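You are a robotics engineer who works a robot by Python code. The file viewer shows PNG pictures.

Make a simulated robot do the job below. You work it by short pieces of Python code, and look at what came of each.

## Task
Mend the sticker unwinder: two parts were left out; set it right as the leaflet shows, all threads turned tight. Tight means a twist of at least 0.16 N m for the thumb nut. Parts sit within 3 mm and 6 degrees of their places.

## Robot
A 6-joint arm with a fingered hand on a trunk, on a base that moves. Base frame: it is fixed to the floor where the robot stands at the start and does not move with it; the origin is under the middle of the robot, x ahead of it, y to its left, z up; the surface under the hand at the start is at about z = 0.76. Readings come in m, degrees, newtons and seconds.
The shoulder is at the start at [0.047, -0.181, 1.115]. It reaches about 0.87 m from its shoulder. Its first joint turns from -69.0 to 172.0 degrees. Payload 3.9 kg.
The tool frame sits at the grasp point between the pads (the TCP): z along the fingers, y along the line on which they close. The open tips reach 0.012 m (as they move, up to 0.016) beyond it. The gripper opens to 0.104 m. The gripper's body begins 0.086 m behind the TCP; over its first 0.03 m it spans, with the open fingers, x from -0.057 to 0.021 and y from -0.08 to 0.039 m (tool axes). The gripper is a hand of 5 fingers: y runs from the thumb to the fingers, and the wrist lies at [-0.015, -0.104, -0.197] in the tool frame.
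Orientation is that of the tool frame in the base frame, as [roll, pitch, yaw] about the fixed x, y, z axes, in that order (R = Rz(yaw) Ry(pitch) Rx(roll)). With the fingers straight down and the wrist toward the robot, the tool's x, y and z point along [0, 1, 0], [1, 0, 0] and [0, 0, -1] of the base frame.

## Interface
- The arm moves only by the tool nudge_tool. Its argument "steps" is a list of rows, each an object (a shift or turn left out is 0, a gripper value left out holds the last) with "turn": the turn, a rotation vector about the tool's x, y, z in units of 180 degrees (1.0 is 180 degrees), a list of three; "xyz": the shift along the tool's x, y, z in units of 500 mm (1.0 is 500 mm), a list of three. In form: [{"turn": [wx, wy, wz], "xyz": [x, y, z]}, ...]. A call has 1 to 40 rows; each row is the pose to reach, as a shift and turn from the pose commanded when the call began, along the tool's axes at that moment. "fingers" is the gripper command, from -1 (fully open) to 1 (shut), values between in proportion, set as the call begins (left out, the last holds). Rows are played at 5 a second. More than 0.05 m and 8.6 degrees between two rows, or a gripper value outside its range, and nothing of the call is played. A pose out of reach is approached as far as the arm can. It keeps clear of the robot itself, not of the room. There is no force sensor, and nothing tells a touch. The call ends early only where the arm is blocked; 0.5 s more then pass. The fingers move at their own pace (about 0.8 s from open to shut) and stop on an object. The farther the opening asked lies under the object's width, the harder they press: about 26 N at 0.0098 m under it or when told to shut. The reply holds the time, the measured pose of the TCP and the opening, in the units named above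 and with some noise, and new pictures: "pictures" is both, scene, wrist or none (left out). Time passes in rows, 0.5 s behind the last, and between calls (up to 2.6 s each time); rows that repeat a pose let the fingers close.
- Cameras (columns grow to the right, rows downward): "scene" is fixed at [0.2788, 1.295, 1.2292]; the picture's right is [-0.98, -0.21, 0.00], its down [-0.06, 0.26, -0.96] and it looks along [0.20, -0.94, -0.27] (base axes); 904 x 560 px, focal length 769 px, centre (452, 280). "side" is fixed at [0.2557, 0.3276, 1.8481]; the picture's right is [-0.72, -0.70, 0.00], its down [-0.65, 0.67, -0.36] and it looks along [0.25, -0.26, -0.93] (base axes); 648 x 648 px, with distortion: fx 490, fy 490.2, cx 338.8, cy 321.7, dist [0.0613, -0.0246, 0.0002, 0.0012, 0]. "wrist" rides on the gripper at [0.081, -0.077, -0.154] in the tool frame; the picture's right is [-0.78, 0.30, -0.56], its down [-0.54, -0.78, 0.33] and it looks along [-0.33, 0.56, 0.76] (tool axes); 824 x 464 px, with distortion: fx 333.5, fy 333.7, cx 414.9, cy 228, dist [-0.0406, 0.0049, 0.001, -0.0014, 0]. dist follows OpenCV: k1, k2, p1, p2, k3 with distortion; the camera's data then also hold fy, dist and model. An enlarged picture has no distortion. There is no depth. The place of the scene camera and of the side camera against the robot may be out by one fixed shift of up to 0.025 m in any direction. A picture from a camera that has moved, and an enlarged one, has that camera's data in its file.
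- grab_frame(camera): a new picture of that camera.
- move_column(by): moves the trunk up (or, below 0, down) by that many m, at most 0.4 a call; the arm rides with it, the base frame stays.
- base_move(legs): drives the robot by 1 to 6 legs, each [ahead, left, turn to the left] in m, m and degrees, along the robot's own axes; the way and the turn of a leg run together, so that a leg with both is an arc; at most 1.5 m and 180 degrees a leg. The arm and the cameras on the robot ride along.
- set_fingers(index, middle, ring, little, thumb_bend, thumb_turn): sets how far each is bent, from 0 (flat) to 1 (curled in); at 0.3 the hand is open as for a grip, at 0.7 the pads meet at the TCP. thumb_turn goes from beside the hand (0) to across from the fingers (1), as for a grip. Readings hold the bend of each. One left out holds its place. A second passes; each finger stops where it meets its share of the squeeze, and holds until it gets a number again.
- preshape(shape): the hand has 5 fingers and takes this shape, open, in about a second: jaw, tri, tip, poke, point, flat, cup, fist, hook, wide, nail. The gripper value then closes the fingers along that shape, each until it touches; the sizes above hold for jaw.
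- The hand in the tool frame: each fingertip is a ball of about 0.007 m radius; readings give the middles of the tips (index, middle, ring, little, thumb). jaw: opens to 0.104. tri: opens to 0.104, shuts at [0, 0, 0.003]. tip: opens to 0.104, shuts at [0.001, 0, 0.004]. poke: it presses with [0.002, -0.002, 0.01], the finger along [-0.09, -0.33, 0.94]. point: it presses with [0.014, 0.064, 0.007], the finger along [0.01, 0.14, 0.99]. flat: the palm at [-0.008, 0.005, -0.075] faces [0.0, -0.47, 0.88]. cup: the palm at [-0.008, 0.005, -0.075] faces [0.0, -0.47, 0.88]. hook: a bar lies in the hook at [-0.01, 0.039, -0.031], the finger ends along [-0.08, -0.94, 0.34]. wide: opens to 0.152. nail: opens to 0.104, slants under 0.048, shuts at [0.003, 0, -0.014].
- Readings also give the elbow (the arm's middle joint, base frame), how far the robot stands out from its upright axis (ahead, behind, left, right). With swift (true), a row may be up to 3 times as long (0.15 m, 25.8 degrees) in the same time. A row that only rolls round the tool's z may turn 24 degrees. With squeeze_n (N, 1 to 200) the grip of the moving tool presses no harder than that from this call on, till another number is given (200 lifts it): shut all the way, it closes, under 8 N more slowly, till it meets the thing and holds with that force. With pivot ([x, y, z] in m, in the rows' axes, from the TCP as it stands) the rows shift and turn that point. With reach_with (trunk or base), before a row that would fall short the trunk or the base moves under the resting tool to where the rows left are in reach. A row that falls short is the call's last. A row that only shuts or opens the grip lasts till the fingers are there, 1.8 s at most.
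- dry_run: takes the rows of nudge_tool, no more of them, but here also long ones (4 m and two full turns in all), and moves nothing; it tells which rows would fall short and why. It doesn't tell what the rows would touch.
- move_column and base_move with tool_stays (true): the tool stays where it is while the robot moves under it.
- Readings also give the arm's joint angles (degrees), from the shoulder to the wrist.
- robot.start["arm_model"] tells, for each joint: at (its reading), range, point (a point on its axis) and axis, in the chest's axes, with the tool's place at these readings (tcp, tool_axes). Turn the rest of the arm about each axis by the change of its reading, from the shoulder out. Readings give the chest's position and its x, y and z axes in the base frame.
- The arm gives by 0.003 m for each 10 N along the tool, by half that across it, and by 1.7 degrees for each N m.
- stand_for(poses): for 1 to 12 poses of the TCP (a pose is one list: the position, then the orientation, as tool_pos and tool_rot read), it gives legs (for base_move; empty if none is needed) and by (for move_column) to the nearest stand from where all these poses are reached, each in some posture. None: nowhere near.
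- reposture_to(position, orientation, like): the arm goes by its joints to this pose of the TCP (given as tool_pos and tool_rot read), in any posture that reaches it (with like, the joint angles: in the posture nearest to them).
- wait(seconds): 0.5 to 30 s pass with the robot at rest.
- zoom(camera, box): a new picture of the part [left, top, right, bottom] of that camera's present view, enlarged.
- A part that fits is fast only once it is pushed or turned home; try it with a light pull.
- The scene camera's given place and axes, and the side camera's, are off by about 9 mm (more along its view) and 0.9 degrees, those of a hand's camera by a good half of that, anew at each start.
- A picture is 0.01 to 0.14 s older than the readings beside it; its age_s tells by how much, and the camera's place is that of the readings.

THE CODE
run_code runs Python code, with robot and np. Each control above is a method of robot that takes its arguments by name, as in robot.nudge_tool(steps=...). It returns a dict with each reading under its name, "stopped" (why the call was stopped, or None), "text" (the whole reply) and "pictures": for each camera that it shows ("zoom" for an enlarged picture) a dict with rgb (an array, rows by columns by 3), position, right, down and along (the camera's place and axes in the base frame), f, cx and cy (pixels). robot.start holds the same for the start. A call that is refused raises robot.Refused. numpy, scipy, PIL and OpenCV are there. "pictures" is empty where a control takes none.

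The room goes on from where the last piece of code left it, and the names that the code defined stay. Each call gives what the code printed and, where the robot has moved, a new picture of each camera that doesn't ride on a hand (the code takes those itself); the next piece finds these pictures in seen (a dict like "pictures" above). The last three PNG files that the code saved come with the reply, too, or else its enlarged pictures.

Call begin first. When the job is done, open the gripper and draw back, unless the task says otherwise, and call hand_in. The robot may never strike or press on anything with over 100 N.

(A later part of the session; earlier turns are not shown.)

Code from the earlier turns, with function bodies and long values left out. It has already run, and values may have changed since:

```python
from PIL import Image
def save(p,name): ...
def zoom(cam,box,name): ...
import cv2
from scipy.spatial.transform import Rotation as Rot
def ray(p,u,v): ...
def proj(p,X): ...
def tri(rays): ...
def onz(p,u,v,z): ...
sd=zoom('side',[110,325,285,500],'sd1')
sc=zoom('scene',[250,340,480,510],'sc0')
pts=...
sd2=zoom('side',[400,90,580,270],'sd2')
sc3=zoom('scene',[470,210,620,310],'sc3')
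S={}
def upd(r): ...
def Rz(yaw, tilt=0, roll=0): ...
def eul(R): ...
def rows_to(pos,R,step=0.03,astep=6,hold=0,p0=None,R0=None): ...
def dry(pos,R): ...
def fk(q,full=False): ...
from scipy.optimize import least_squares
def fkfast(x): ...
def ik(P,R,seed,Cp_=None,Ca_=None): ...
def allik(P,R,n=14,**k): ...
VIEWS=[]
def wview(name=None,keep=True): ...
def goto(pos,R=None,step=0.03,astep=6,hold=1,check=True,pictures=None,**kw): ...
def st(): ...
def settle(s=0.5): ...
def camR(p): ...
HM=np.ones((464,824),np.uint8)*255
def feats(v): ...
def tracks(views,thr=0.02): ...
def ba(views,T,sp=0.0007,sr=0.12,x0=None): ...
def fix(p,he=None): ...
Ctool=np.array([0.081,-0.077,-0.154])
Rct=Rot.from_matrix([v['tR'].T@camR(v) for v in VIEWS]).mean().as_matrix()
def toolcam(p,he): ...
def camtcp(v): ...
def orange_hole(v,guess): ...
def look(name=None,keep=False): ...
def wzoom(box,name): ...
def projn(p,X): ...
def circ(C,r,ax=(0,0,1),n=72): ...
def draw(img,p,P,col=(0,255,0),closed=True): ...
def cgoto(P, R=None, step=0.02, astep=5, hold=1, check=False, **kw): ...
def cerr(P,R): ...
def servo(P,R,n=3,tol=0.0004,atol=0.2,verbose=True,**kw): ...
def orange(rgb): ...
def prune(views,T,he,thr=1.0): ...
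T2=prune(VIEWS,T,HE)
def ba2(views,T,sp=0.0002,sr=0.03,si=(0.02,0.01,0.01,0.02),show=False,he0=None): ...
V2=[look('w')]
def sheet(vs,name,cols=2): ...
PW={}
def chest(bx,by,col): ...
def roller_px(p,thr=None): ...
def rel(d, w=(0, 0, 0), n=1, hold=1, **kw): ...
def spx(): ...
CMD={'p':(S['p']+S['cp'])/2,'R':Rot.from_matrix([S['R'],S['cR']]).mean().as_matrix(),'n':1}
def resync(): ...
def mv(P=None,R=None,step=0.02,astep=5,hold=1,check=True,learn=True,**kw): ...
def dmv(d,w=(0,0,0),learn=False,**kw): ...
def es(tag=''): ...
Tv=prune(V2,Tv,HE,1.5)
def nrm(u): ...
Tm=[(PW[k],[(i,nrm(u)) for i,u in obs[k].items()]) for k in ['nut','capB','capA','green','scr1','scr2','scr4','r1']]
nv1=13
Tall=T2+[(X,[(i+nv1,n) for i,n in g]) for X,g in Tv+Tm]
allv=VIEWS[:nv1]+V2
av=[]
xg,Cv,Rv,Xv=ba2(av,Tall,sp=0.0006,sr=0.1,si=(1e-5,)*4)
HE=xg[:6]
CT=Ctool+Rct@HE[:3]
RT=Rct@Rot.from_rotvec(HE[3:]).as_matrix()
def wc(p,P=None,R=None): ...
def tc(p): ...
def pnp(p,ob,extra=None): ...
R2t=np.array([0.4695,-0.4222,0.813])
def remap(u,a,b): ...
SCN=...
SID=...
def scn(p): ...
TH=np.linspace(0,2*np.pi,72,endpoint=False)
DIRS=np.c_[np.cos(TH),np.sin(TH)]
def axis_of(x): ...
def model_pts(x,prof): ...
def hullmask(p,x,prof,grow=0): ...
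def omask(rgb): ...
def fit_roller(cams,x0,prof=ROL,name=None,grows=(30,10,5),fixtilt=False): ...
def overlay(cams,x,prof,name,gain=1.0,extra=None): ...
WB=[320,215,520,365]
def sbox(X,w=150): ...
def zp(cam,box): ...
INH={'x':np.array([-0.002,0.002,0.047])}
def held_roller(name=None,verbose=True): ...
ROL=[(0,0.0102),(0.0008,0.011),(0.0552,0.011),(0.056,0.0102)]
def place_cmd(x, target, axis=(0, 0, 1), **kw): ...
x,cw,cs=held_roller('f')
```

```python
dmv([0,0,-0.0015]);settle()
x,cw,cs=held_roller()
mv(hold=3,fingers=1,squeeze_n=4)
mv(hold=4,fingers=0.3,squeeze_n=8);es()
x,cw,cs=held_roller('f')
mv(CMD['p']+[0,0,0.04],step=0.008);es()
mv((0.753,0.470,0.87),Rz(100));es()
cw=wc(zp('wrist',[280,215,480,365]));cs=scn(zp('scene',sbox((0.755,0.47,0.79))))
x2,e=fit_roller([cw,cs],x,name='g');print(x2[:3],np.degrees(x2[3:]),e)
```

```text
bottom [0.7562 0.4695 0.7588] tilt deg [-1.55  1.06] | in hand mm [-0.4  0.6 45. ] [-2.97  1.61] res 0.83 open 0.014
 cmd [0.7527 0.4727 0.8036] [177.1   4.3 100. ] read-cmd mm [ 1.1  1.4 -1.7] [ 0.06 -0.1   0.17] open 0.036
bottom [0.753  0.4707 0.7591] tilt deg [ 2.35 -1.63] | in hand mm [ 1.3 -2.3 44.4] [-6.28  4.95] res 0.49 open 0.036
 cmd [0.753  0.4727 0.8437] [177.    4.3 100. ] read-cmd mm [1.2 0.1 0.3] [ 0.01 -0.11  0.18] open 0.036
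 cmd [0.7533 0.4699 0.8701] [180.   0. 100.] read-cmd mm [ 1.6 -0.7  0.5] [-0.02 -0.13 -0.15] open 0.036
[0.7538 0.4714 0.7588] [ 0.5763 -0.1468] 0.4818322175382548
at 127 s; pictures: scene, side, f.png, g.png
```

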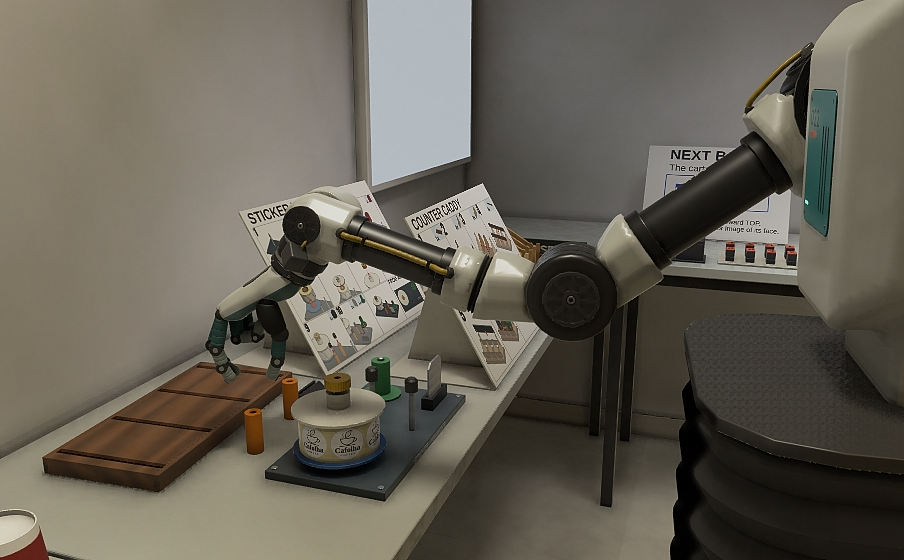

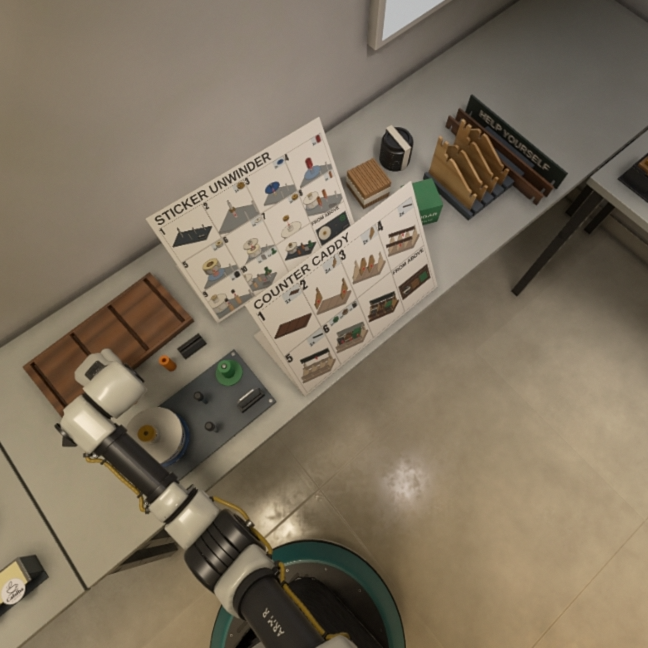

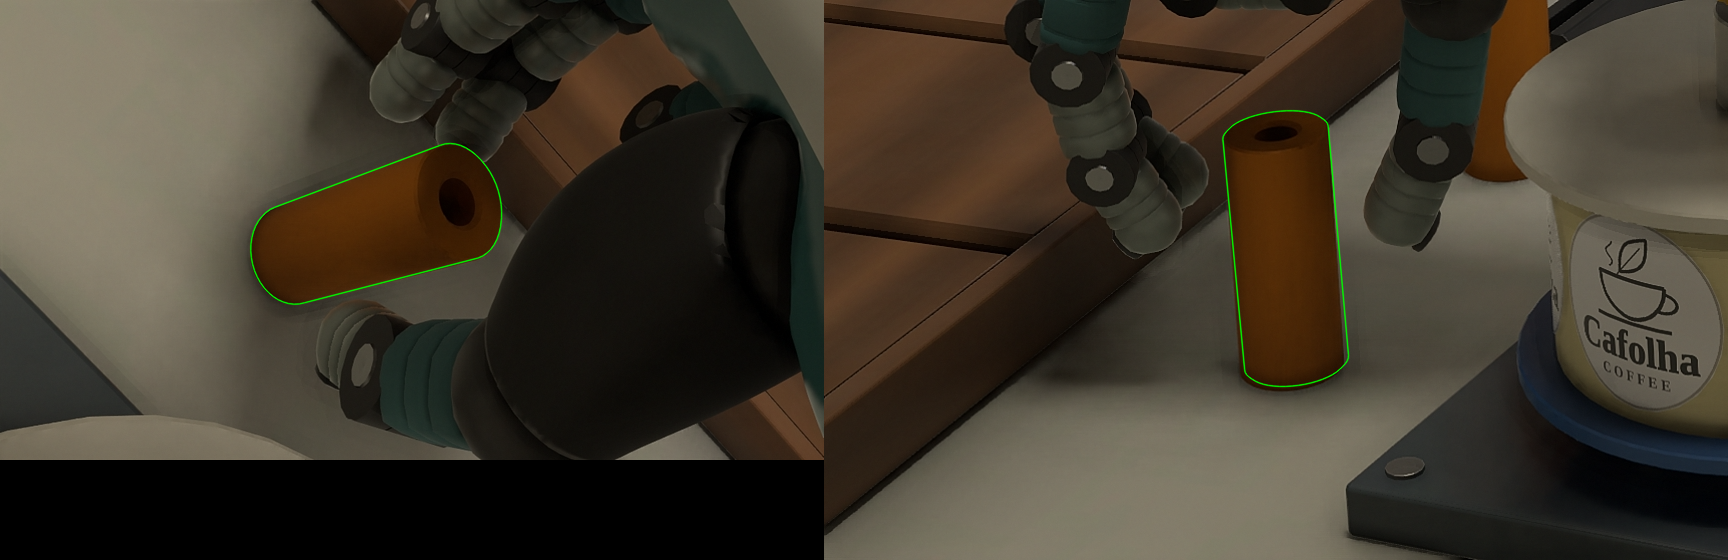

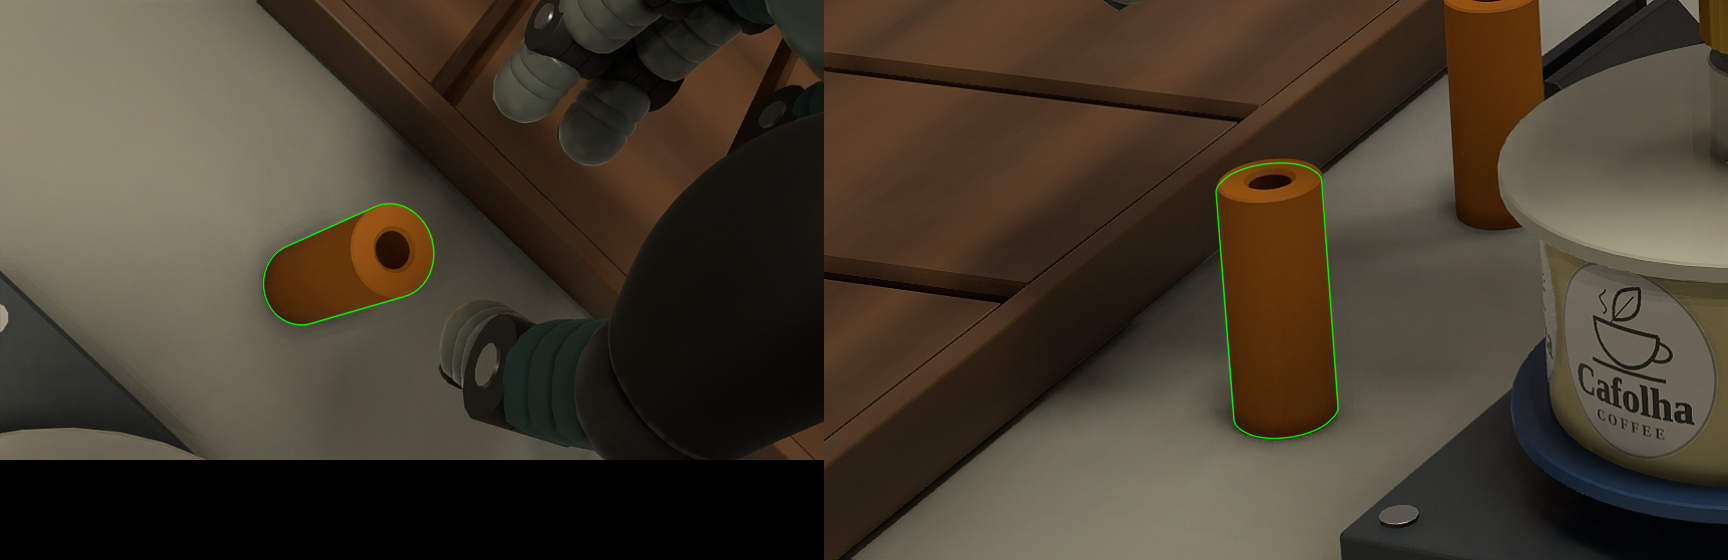

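```python
R2P=np.array([0.754,0.4712,0.7588])
def tips_overlay(im,c,delta,col=(0,160,255)):
    for i in (0,1,4):
        Xf=CMD['p']+CMD['R']@(np.array(S['r']['fingertips'][i])+delta);u=proj(c,Xf);rad=0.007*c['f']/((Xf-c['position'])@c['along'])
        cv2.circle(im,(int(u[0]*16),int(u[1]*16)),int(rad*16),col,1,cv2.LINE_AA,4)
def pair(name,X,draws=None,gain=1.3,wb=None,w=150):
    cw=wc(zp('wrist',WB if wb is None else wb));cs=scn(zp('scene',sbox(X,w)));ims=[]
    for c in (cw,cs):
        im=np.clip(c['rgb']*gain,0,255).astype(np.uint8)
        if draws: draws(im,c)
        ims.append(im)
    hh=max(i.shape[0] for i in ims)
    Image.fromarray(np.hstack([np.pad(i,((0,hh-i.shape[0]),(0,0),(0,0))) for i in ims])).save(name+'.png')
    return cw,cs
NUT=np.array([0.6329,0.4796,0.8763])
DEL=np.array([-0.002,0.0008,0.002])
mv((0.745,0.47,0.92),Rz(105));es()
Rn=Rz(120)
mv(NUT+[0,0,0.03]-Rn@np.array([-0.002,0.002,0]),Rn,fingers=0.05);es();settle()
def dn(im,c):
    tips_overlay(im,c,DEL);draw(im,c,circ(NUT,0.016))
cw,cs=pair('a',NUT+[0,0,0.01],dn)
save(cs,'b.png');NUT0=cs
```

```text
cmd [0.7453 0.47   0.9198] [180.  -0. 105.] read-cmd mm [ 1.8 -0.1 -1.2] [ 0.12 -0.14 -0.11] open 0.036
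 cmd [0.6303 0.4806 0.9061] [180.  -0. 120.] read-cmd mm [ 0.7  1.4 -1.2] [ 0.11 -0.05 -0.24] open 0.0476
at 131 s; pictures: scene, side, a.png, b.png
```

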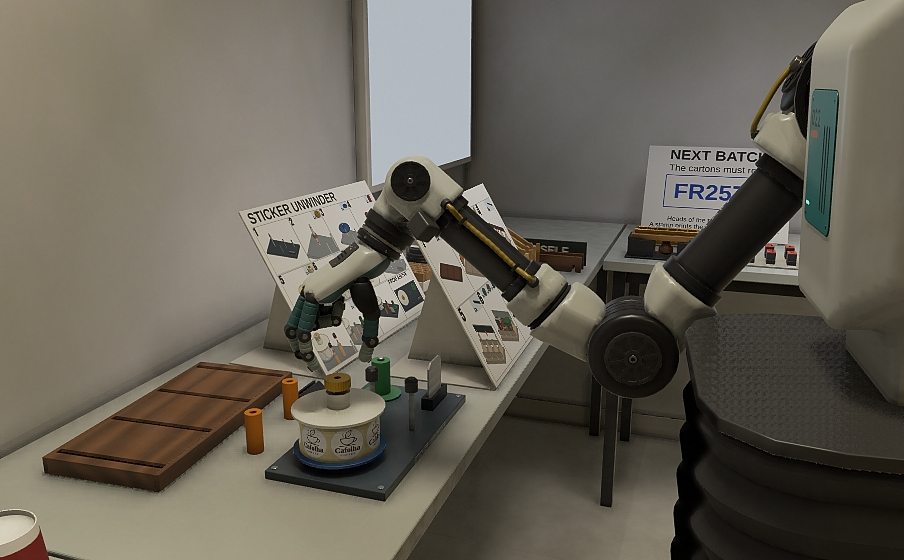

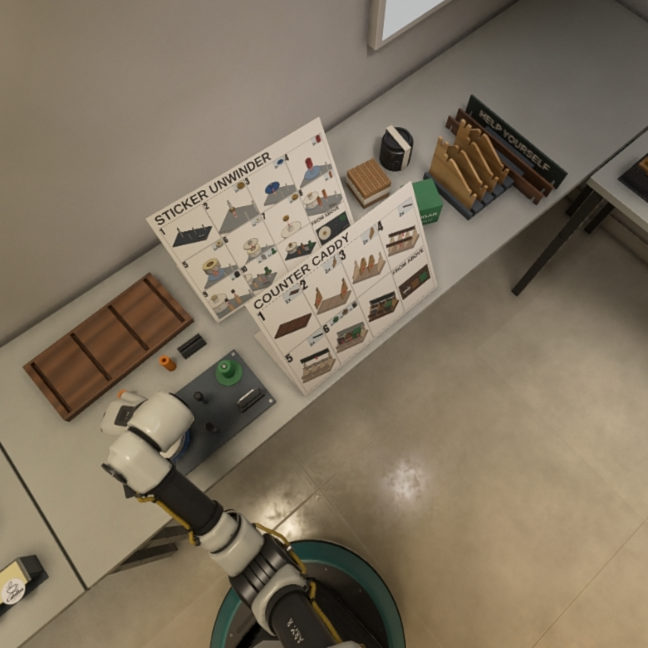

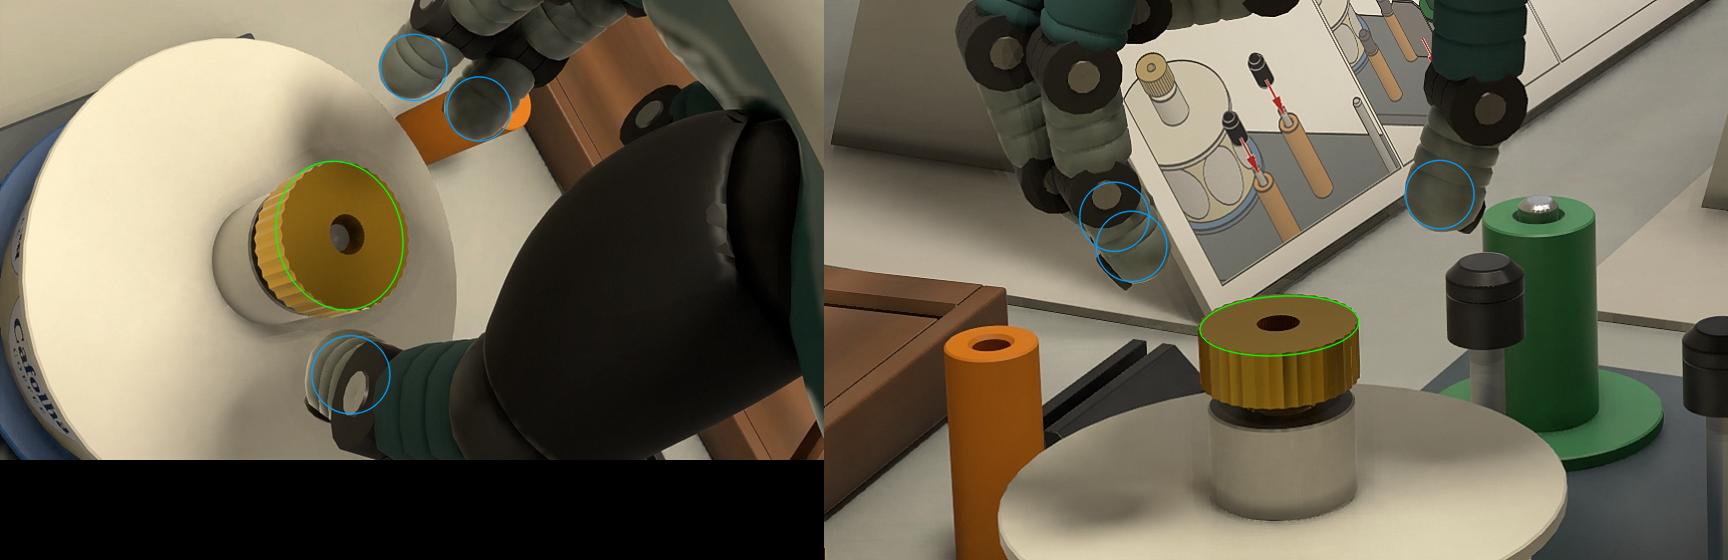

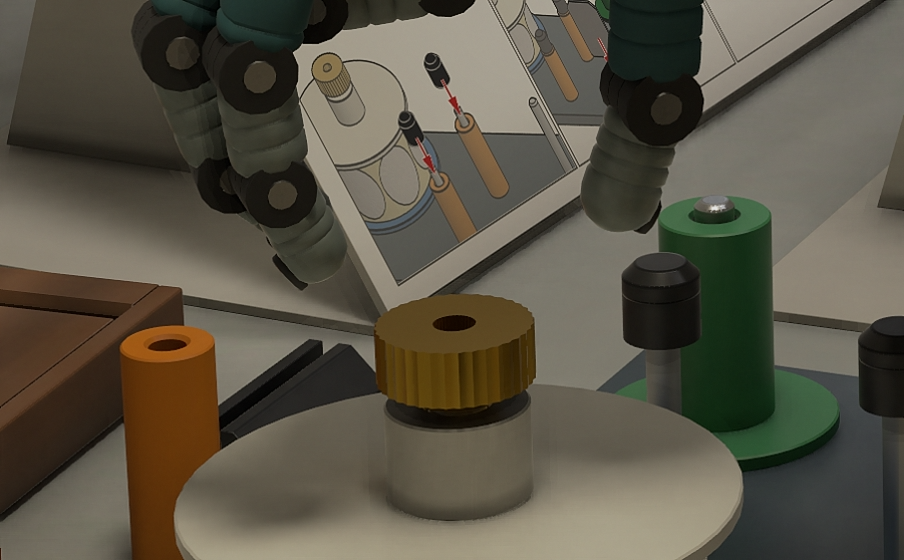

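```python
NC=np.array([-0.0024,0.0013,0])
mv(np.r_[NUT[:2],0.8758]-Rn@NC,Rn,step=0.008);es();settle()
cw,cs=pair('a',NUT+[0,0,0.0],dn)
NB=sbox(NUT-[0,0,0.01],80)
n0=zp('scene',NB);Image.fromarray(np.clip(n0['rgb']*2.0,0,255).astype(np.uint8)).save('b.png')
```

```text
cmd [0.6305 0.4812 0.8757] [180.  -0. 120.] read-cmd mm [-0.5  1.1 -0.6] [ 0.13  0.03 -0.23] open 0.0476
at 133 s; pictures: scene, side, a.png, b.png
```

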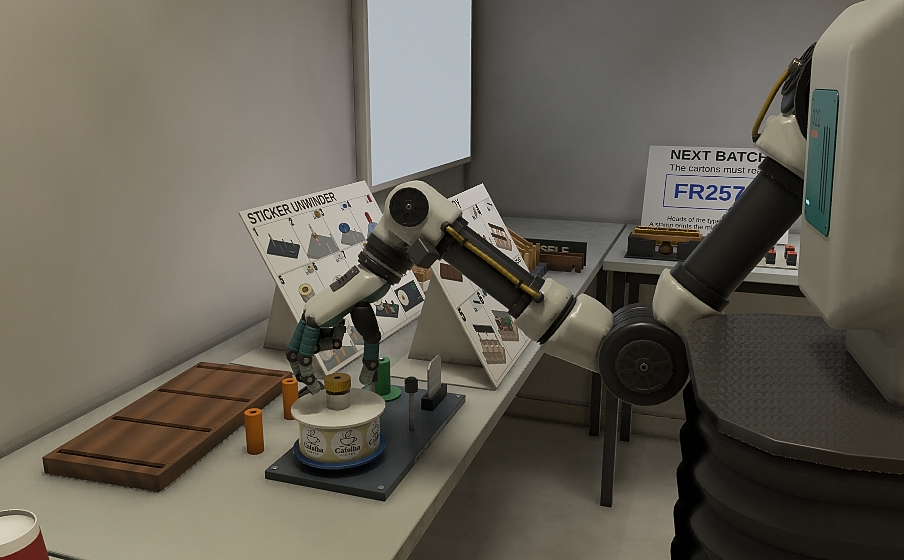

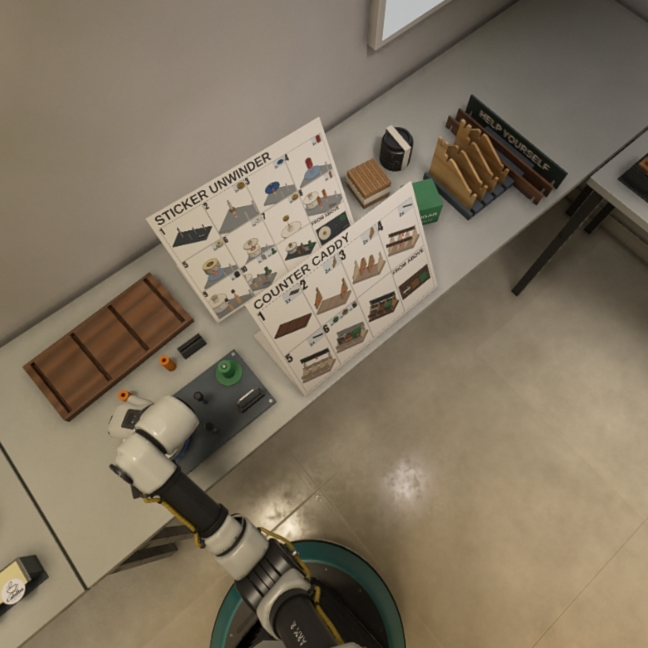

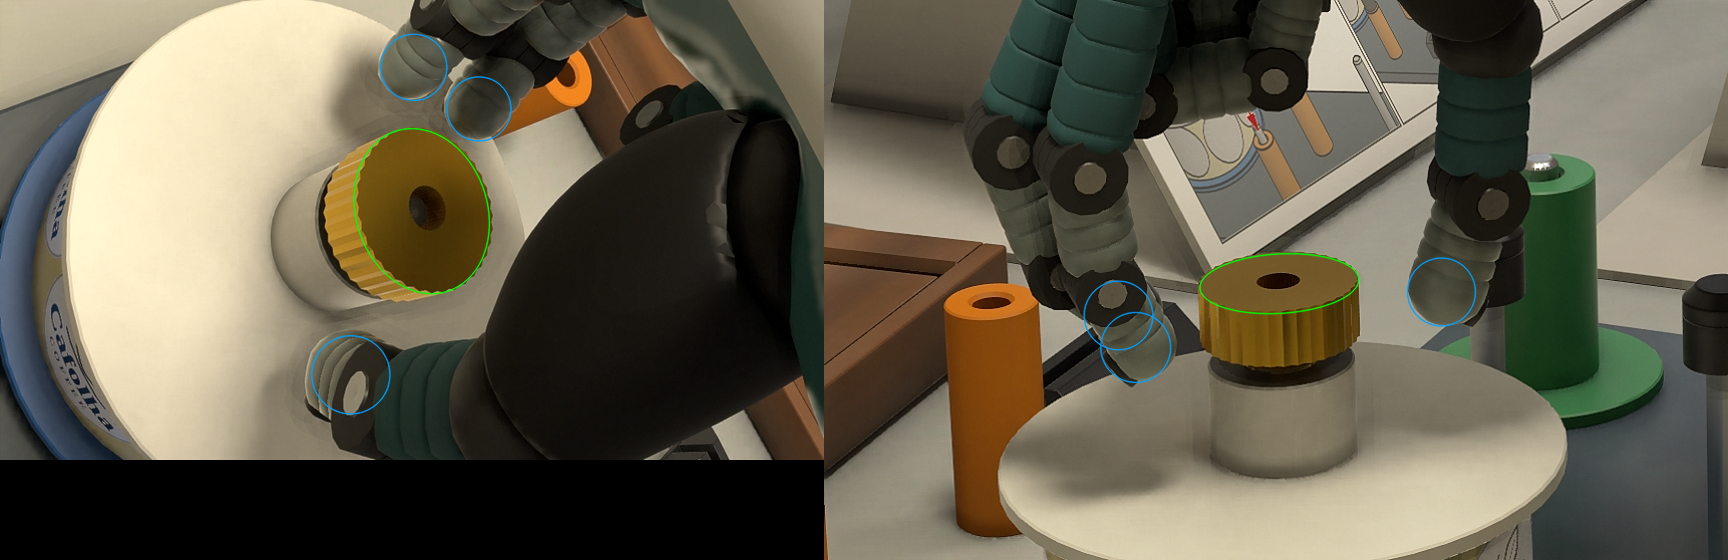

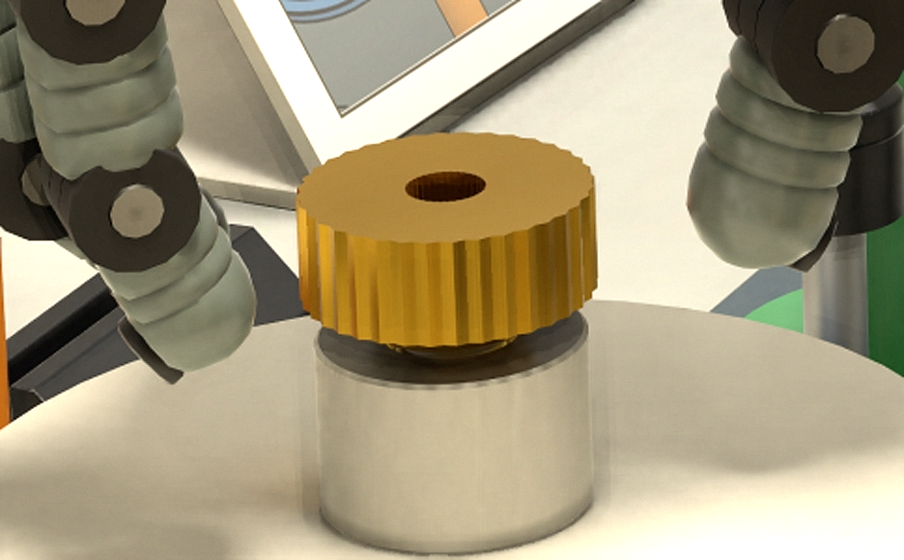

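```python
def knurl(p):
    c=scn(p);g=c['rgb'].astype(float).mean(2)
    a0=np.arctan2(*(c['position']-NUT)[[1,0]]);A=a0+np.radians(np.linspace(-25,55,321));prof=0
    for zz in (0.868,0.869,0.870,0.871,0.872):
        u=projn(c,np.c_[NUT[0]+0.016*np.cos(A),NUT[1]+0.016*np.sin(A),np.full(len(A),zz)])
        prof=prof+cv2.remap(g.astype(np.float32),u[:,0].astype(np.float32)[None],u[:,1].astype(np.float32)[None],cv2.INTER_LINEAR)[0]
    from scipy.ndimage import gaussian_filter1d as gf
    pr=prof/gf(prof,30)-1
    return A,pr
A,pr0=knurl(n0);wn=np.hanning(len(A))
sp_=[abs((pr0*wn*np.exp(-1j*N*A)).sum()) for N in range(16,60)];NR=16+int(np.argmax(sp_));print('ribs',NR,np.round(sp_,1))
def phase(p):
    A,pr=knurl(p);c=(pr*wn*np.exp(-1j*NR*A)).sum();return -np.degrees(np.angle(c))/NR,abs(c)
print(phase(n0))
def twist(deg,**kw):
    Rd=Rot.from_euler('z',deg,degrees=True).as_matrix();c=np.r_[NUT[:2],CMD['p'][2]]
    return mv(c+Rd@(CMD['p']-c),Rd@CMD['R'],astep=3,learn=False,**kw)
mv(hold=8,fingers=1,squeeze_n=12);settle();es();print(S['r']['fingertips'])
fr=[zp('scene',NB)];print(phase(fr[-1]))
for i in range(5):
    twist(-3);fr.append(zp('scene',NB));es(str(np.round(phase(fr[-1]),2)));print('   ',np.array(S['r']['fingertips'])[[0,1,4]].ravel()*1000)
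Image.fromarray(np.clip(np.vstack([np.hstack([f['rgb'][60:460,150:750] for f in fr[i:i+3]]) for i in (0,3)])*2.0,0,255).astype(np.uint8)).save('a.png')
```

```text
ribs 35 [ 0.6  1.2  2.3  3.2  3.8  4.   3.8  3.3  2.6  2.1  2.5  3.7  5.3  7.
  8.7 10.1 11.2 12.  12.4 12.4 12.1 11.6 10.8 10.   9.1  8.   6.9  5.8
  4.8  3.8  2.9  2.3  1.8  1.5  1.2  1.1  0.9  0.8  0.6  0.6  0.5  0.5
  0.6  0.6]
(np.float64(-2.3701441176997555), np.float64(12.383490773315797))
 cmd [0.6305 0.4812 0.8757] [180.  -0. 120.] read-cmd mm [-0.1  1.1 -0.8] [ 0.11 -0.08 -0.27] open 0.0232
[[0.0107, 0.0173, 0.0041], [-0.0088, 0.0206, 0.0041], [-0.0242, -0.0052, -0.0649], [-0.0368, -0.0062, -0.0701], [0.0001, -0.0204, 0.003]]
(np.float64(-2.205507672091208), np.float64(11.298391793739356))
[-2.26 12.44] cmd [0.6306 0.4813 0.8757] [180.  -0. 117.] read-cmd mm [ 0.5  1.8 -0.2] [ 0.06 -0.06  0.26] open 0.0236
    [ 10.7  17.3   4.1  -8.6  20.3   3.9  -0.9 -19.7   2.7]
[-2.3  12.81] cmd [0.6307 0.4814 0.8757] [180.  -0. 114.] read-cmd mm [0.5 1.8 0.5] [-0.14 -0.03  0.12] open 0.0236
    [ 10.7  17.3   4.1  -9.1  21.3   3.7  -0.9 -19.7   2.7]
[-2.31 12.98] cmd [0.6308 0.4816 0.8757] [180.  -0. 111.] read-cmd mm [ 0.4  2.3 -0.3] [0.03 0.02 0.4 ] open 0.0236
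    [ 10.4  16.2   3.3  -9.1  21.3   3.7  -2.5 -18.9   3.1]
[-2.36 13.51] cmd [0.6309 0.4817 0.8757] [180.  -0. 108.] read-cmd mm [ 0.4  3.  -0.6] [0.07 0.15 0.47] open 0.0236
    [ 10.4  16.2   3.3  -9.1  21.3   3.7  -1.4 -20.4   2.9]
[-2.39 13.93] cmd [0.631  0.4818 0.8757] [180.  -0. 105.] read-cmd mm [ 0.2  3.  -0.2] [0.15 0.11 0.61] open 0.0236
    [ 10.4  16.2   3.3  -9.1  21.3   3.7   0.1 -19.    2.7]
at 140 s; pictures: scene, side, a.png
```

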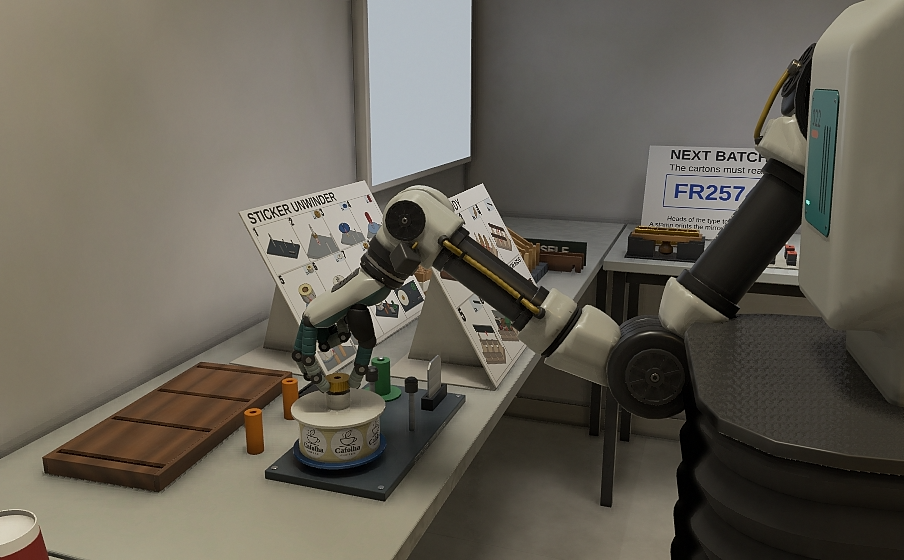

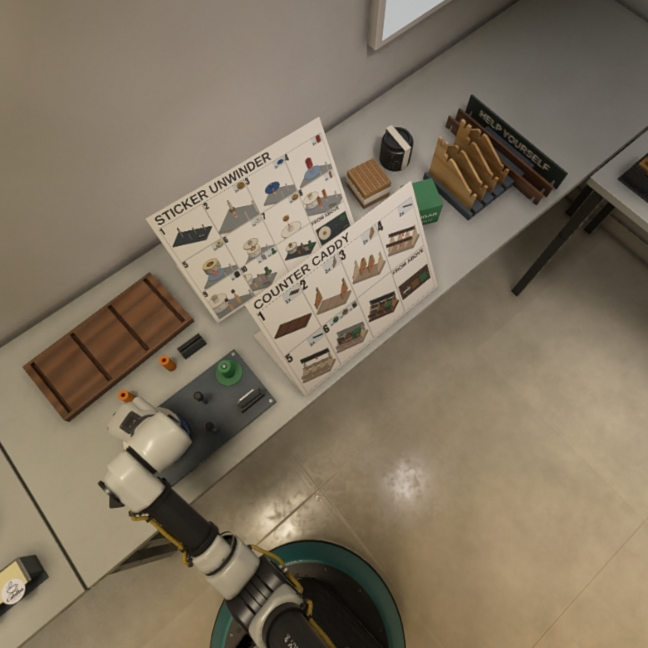

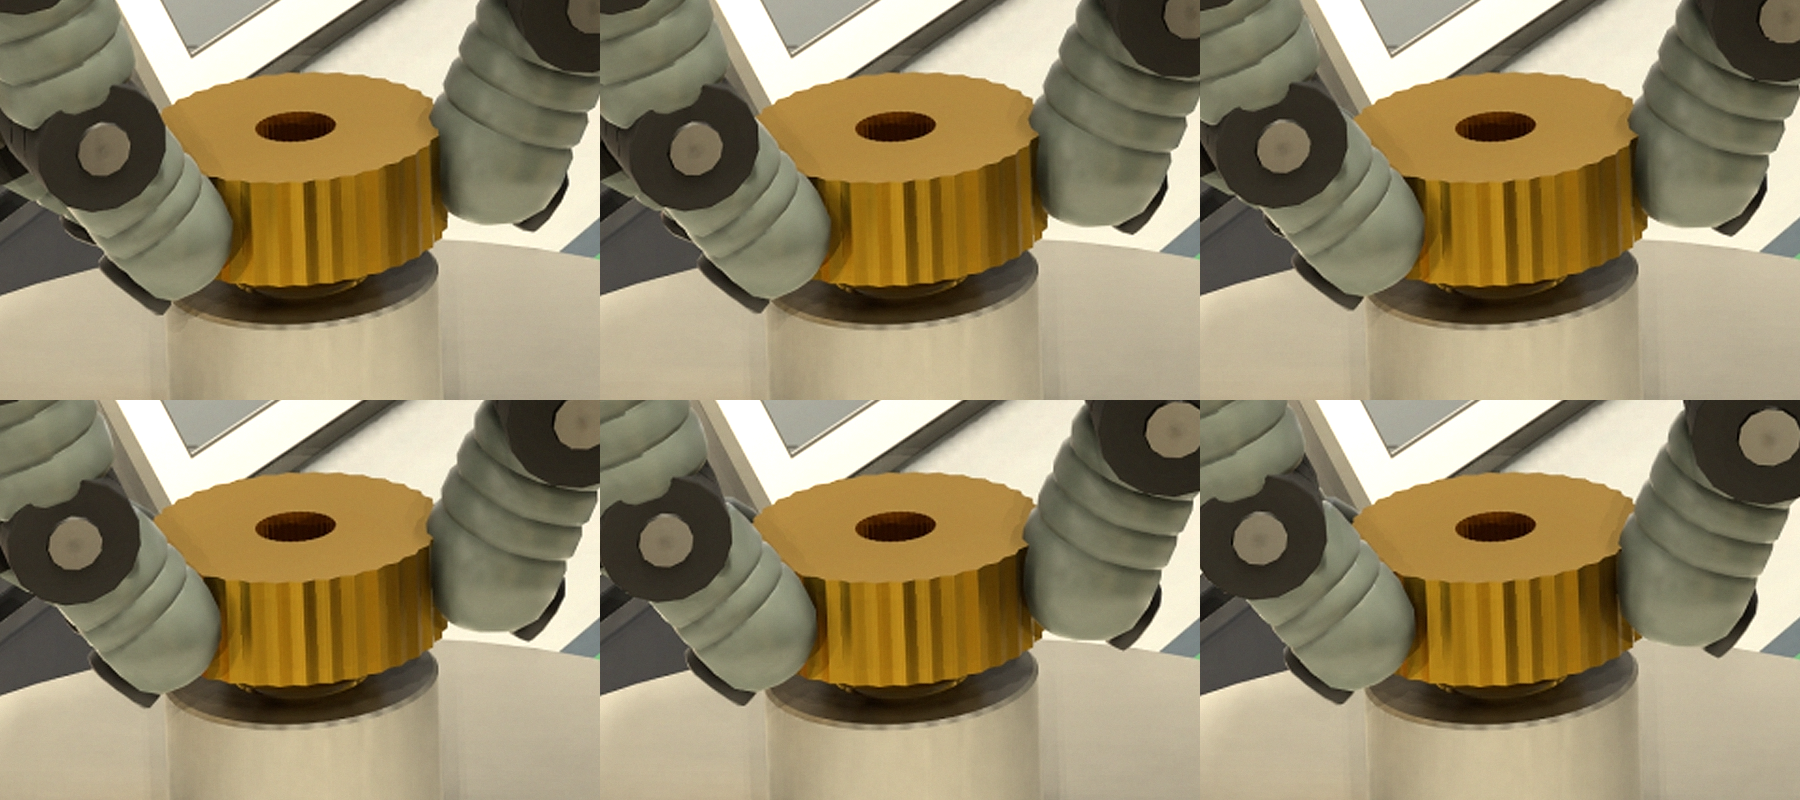

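```python
twist(-4);f_=zp('scene',NB);es(str(np.round(phase(f_),2)));settle()
va=wview(keep=False);qa=S['r']['joint angles']
mv(hold=4,fingers=0.05);settle();es();vb=wview(keep=False);print(qa,S['r']['joint angles'])
print(phase(zp('scene',NB)))
# far features (wall, leaflet, floor) give the camera's turn
g0=cv2.cvtColor(va['rgb'],cv2.COLOR_RGB2GRAY);g1=cv2.cvtColor(vb['rgb'],cv2.COLOR_RGB2GRAY)
mk=cv2.erode(HM,np.ones((25,25),np.uint8))
p0_=cv2.goodFeaturesToTrack(g0,200,0.01,8,mask=mk);p1_,ok,er=cv2.calcOpticalFlowPyrLK(g0,g1,p0_,None,winSize=(15,15))
ok=(ok[:,0]==1)&(er[:,0]<6);p0_,p1_=p0_[ok,0],p1_[ok,0]
ca=wc(va);X0=[];keep=[]
for i,u in enumerate(p0_):
    X=onz(ca,*u,0.77)
    if 0.5<X[0]<0.95 and 0.27<X[1]<0.8 and np.linalg.norm(X[:2]-NUT[:2])>0.12: X0.append(X);keep.append(i)
X0=np.array(X0);print(len(X0))
def f(x): return (projn(wc(vb,CMD['p']+x[:3],Rot.from_rotvec(x[3:]).as_matrix()@CMD['R']),X0)-p1_[keep]).ravel()
s_=least_squares(f,np.zeros(6),x_scale=0.001,loss='cauchy',f_scale=0.2);print(s_.x[:3]*1000,np.degrees(s_.x[3:]),np.median(abs(s_.fun)))
save(vb,'w.png')
```

```text
[-2.39 14.8 ] cmd [0.6311 0.4819 0.8757] [180.  -0. 101.] read-cmd mm [-0.3  3.7 -0.6] [-0.03  0.19  0.46] open 0.0236
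 cmd [0.6311 0.4819 0.8757] [180.  -0. 101.] read-cmd mm [-0.7  1.1 -0.7] [-0.28  0.21 -0.09] open 0.0491
[28.2, -8.0, 0.0, 98.7, -1.0, -87.9, -10.7] [28.2, -8.0, 0.0, 98.7, -1.6, -87.9, -10.5]
(np.float64(-2.2624357507023656), np.float64(13.44945113511286))
20
[ 1.2476 -2.5985  1.604 ] [-0.0602  0.5321 -0.6066] 0.1959079594338391
at 144 s; pictures: scene, side, w.png
```

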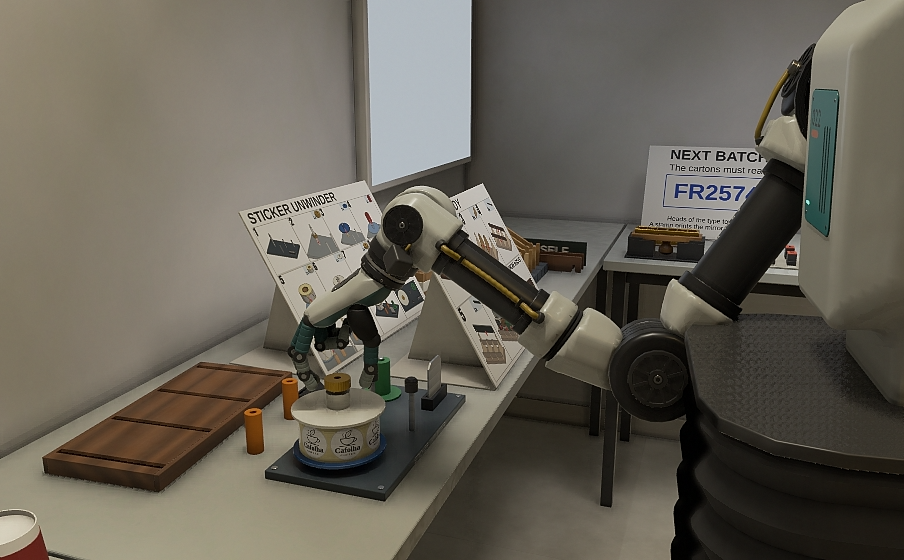

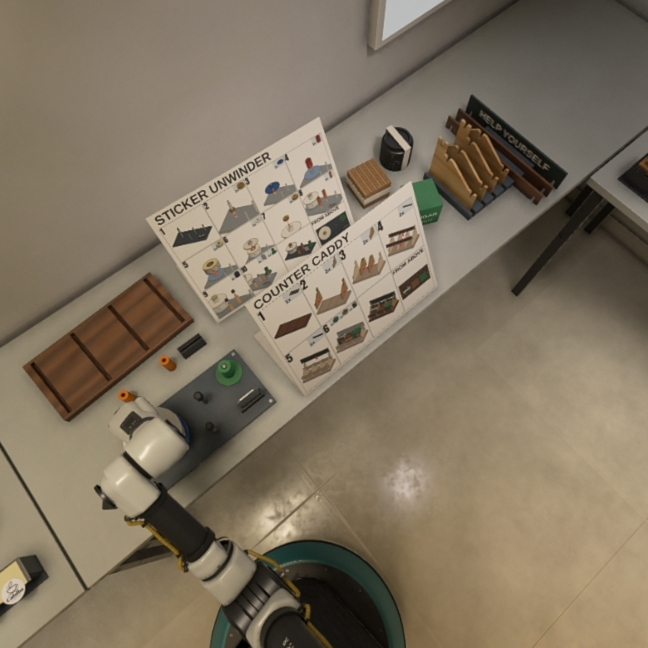

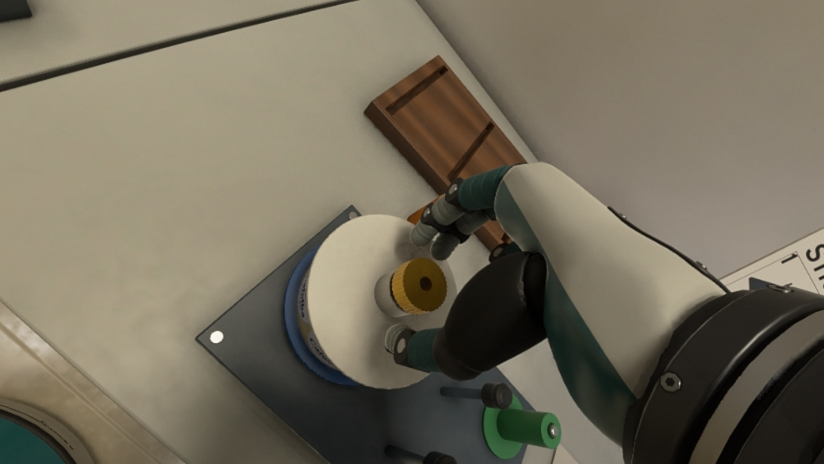

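```python
twist(19);es()
mv(hold=6,fingers=1,squeeze_n=20);settle();es();print(S['r']['fingertips'])
fr=[zp('scene',NB)];print(phase(fr[-1]))
for i in range(5):
    twist(-3.5);fr.append(zp('scene',NB));es(str(np.round(phase(fr[-1]),2)));print('   ',np.array(S['r']['fingertips'])[[0,1,4]].ravel()*1000)
Image.fromarray(np.clip(np.vstack([np.hstack([f['rgb'][60:460,150:750] for f in fr[i:i+3]]) for i in (0,3)])*2.0,0,255).astype(np.uint8)).save('a.png')
mv(hold=4,fingers=0.05,squeeze_n=12);settle();es();print(phase(zp('scene',NB)))
mv(CMD['p']+[0,0,0.035],step=0.012);es()
```

```text
cmd [0.6305 0.4812 0.8757] [180.  -0. 120.] read-cmd mm [-0.4  0.2  0.5] [-0.19  0.04  0.24] open 0.0491
 cmd [0.6305 0.4812 0.8757] [180.  -0. 120.] read-cmd mm [-1.2  0.4  0. ] [-0.07  0.01  0.22] open 0.0231
[[0.0092, 0.0171, 0.0044], [-0.009, 0.0216, 0.0043], [-0.0249, -0.0044, -0.0645], [-0.0372, -0.006, -0.0697], [0.0005, -0.0175, 0.002]]
(np.float64(-2.26599456146842), np.float64(12.7121683525611))
[-2.28 12.97] cmd [0.6306 0.4813 0.8757] [180.   -0.  116.5] read-cmd mm [-1.7  1.9 -0.2] [-0.15  0.07  0.34] open 0.0226
    [  8.9  17.1   3.4  -9.   21.6   4.3  -0.4 -17.2   2.3]
[-2.32 12.77] cmd [0.6307 0.4815 0.8757] [180.  -0. 113.] read-cmd mm [-1.2  1.8 -0. ] [0.11 0.13 0.46] open 0.0225
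    [  8.9  17.1   3.4  -9.   21.6   4.3  -0.2 -18.7   2.7]
[-2.35 13.14] cmd [0.6308 0.4816 0.8757] [180.   -0.  109.5] read-cmd mm [-1.1  1.8 -0.1] [0.12 0.19 0.45] open 0.022
    [  9.3  16.    4.4  -9.   21.6   4.3  -2.1 -17.7   2.7]
[-2.36 13.48] cmd [0.6309 0.4817 0.8757] [180.  -0. 106.] read-cmd mm [-1.3  2.2  0.1] [0.12 0.1  0.46] open 0.0221
    [  9.3  16.    4.4  -7.8  22.2   3.9  -2.1 -17.7   2.7]
[-2.38 13.95] cmd [0.6311 0.4819 0.8757] [180.   -0.  102.5] read-cmd mm [-1.   3.8  0.2] [0.2  0.24 0.76] open 0.022
    [  8.4  14.8   3.1  -7.8  22.2   3.9  -2.1 -17.7   2.7]
 cmd [0.6311 0.4819 0.8757] [180.   -0.  102.5] read-cmd mm [0.  1.8 0.1] [0.04 0.32 0.32] open 0.0496
(np.float64(-2.2778633097763588), np.float64(13.670378706988403))
 cmd [0.6308 0.4819 0.9106] [-180.    -0.   102.5] read-cmd mm [-1.5  0.2 -0.4] [-0.02  0.29  0.23] open 0.0496
at 156 s; pictures: scene, side, a.png
```

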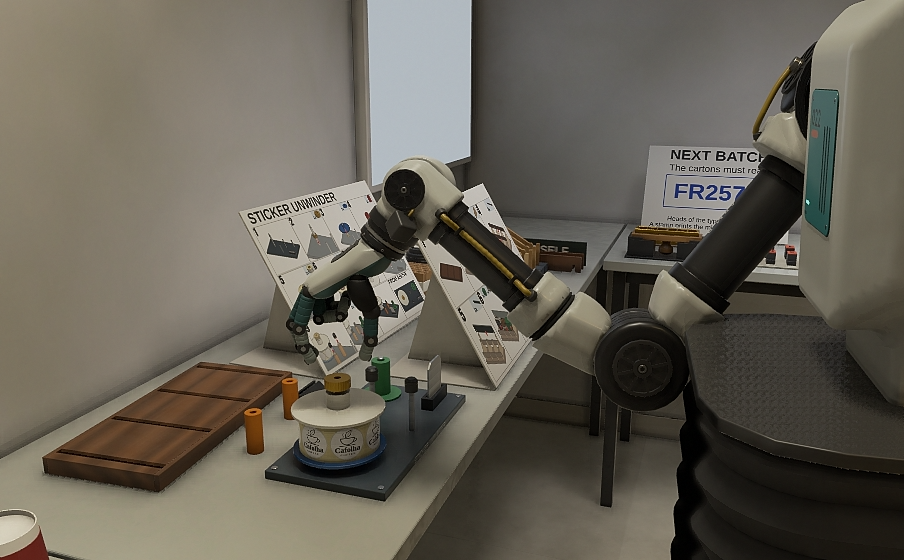

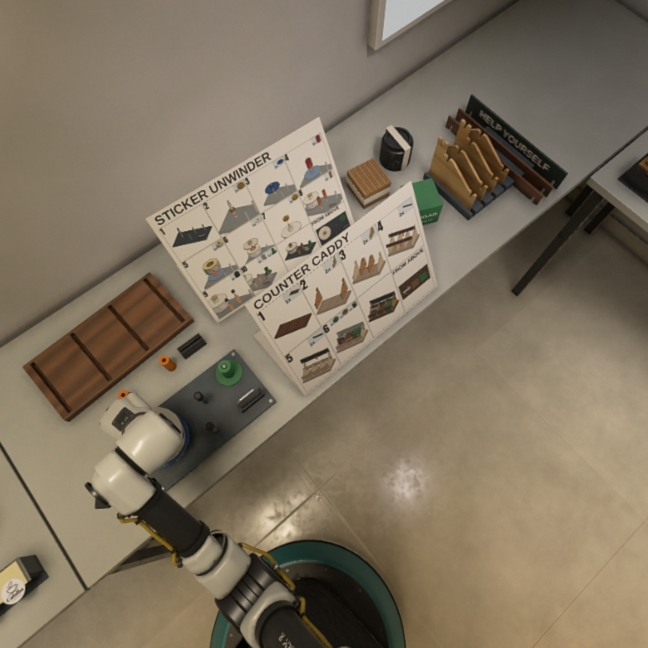

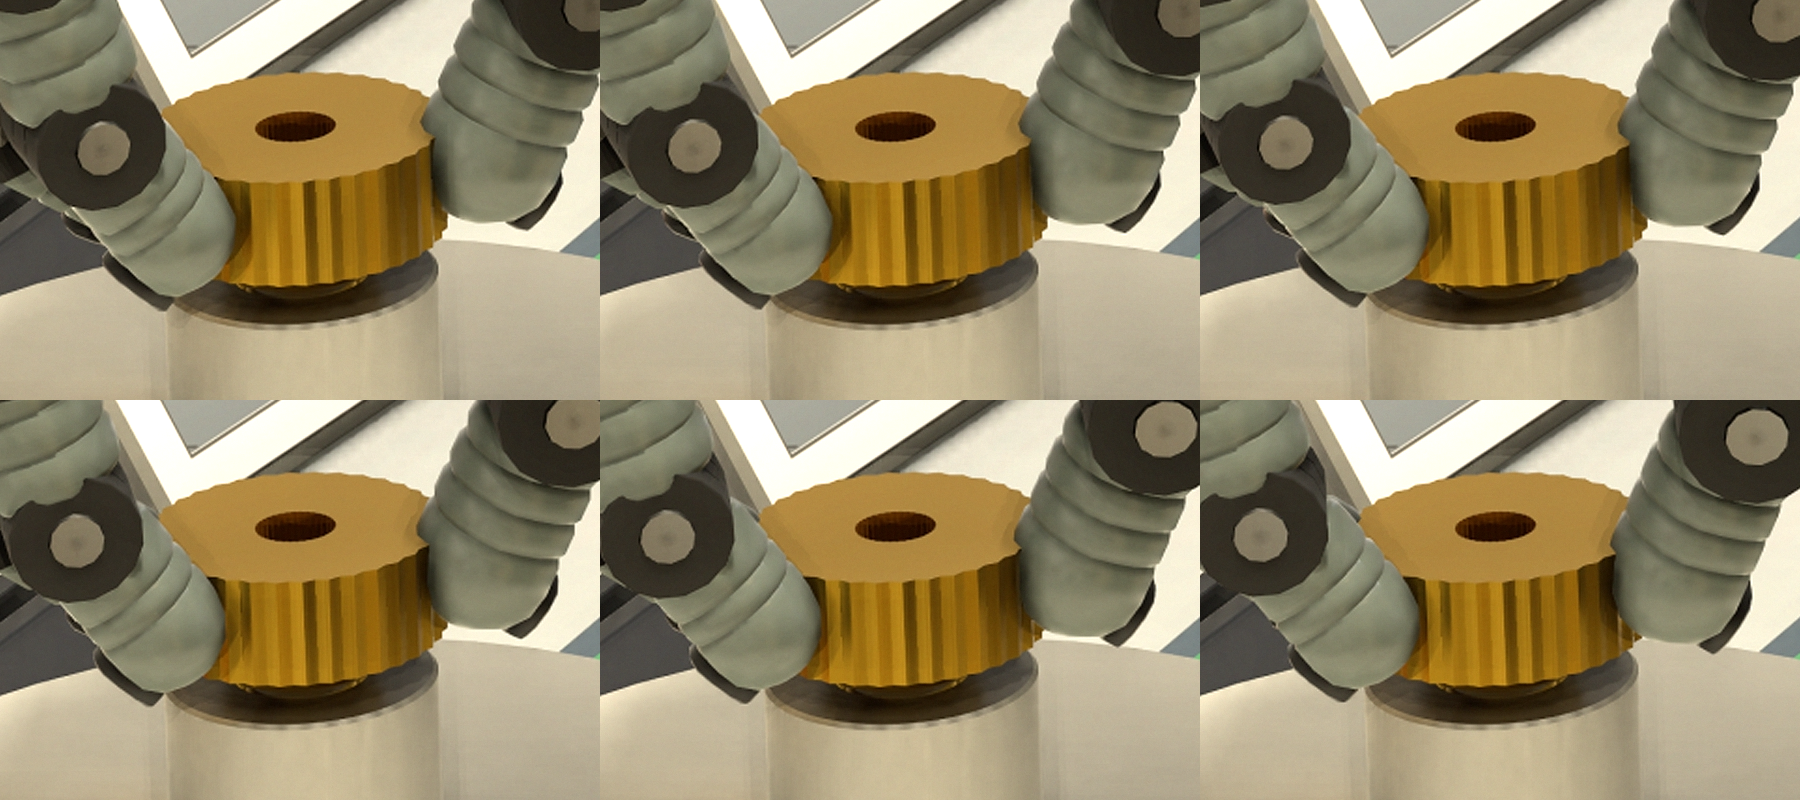

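```python
CAPB=np.array([0.5642,0.3903,0.8464]);CAPA=np.array([0.6278,0.3649,0.8464])
CAP=[(0,0.0087),(0.0004,0.009),(0.0145,0.009),(0.0178,0.0062)]
CC=np.array([-0.0024,0.0015,0])
Rp=Rz(120)
mv(np.r_[CAPB[:2],0.905]-Rp@CC,Rp,fingers=0.4);es()
mv(np.r_[CAPB[:2],0.872]-Rp@CC,Rp,step=0.012);es();settle()
def hull_draw(im,c,x,prof,col=(0,255,0)):
    u=projn(c,model_pts(np.array(x,float),prof))
    cv2.polylines(im,[np.round(cv2.convexHull(u.astype(np.float32))*16).astype(np.int32)],True,col,1,cv2.LINE_AA,4)
PIN=[(0,0.004),(0.056,0.004)]
def dc(im,c):
    tips_overlay(im,c,DEL)
    for C in (CAPA,CAPB):
        hull_draw(im,c,np.r_[C-[0,0,0.0178],0,0],CAP);hull_draw(im,c,np.r_[C[:2],0.772,0,0],PIN,(255,0,255))
cw,cs=pair('a',(0.59,0.38,0.825),dc,gain=1.8,wb=[280,215,480,365])
Image.fromarray(np.clip(cw['rgb']*2.0,0,255).astype(np.uint8)).save('b.png')
REF0=zp('scene',[340,345,440,445]);Image.fromarray(np.clip(REF0['rgb']*2.0,0,255).astype(np.uint8)).save('c.png')
```

```text
cmd [0.5617 0.3918 0.9051] [180.   0. 120.] read-cmd mm [0.3 1.2 0.4] [-0.17 -0.14  0.15] open 0.0304
 cmd [0.5617 0.3916 0.872 ] [-180.    0.  120.] read-cmd mm [-0.2 -0.1 -0.3] [-0.21 -0.1   0.09] open 0.0304
at 159 s; pictures: scene, side, a.png, b.png, c.png
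```

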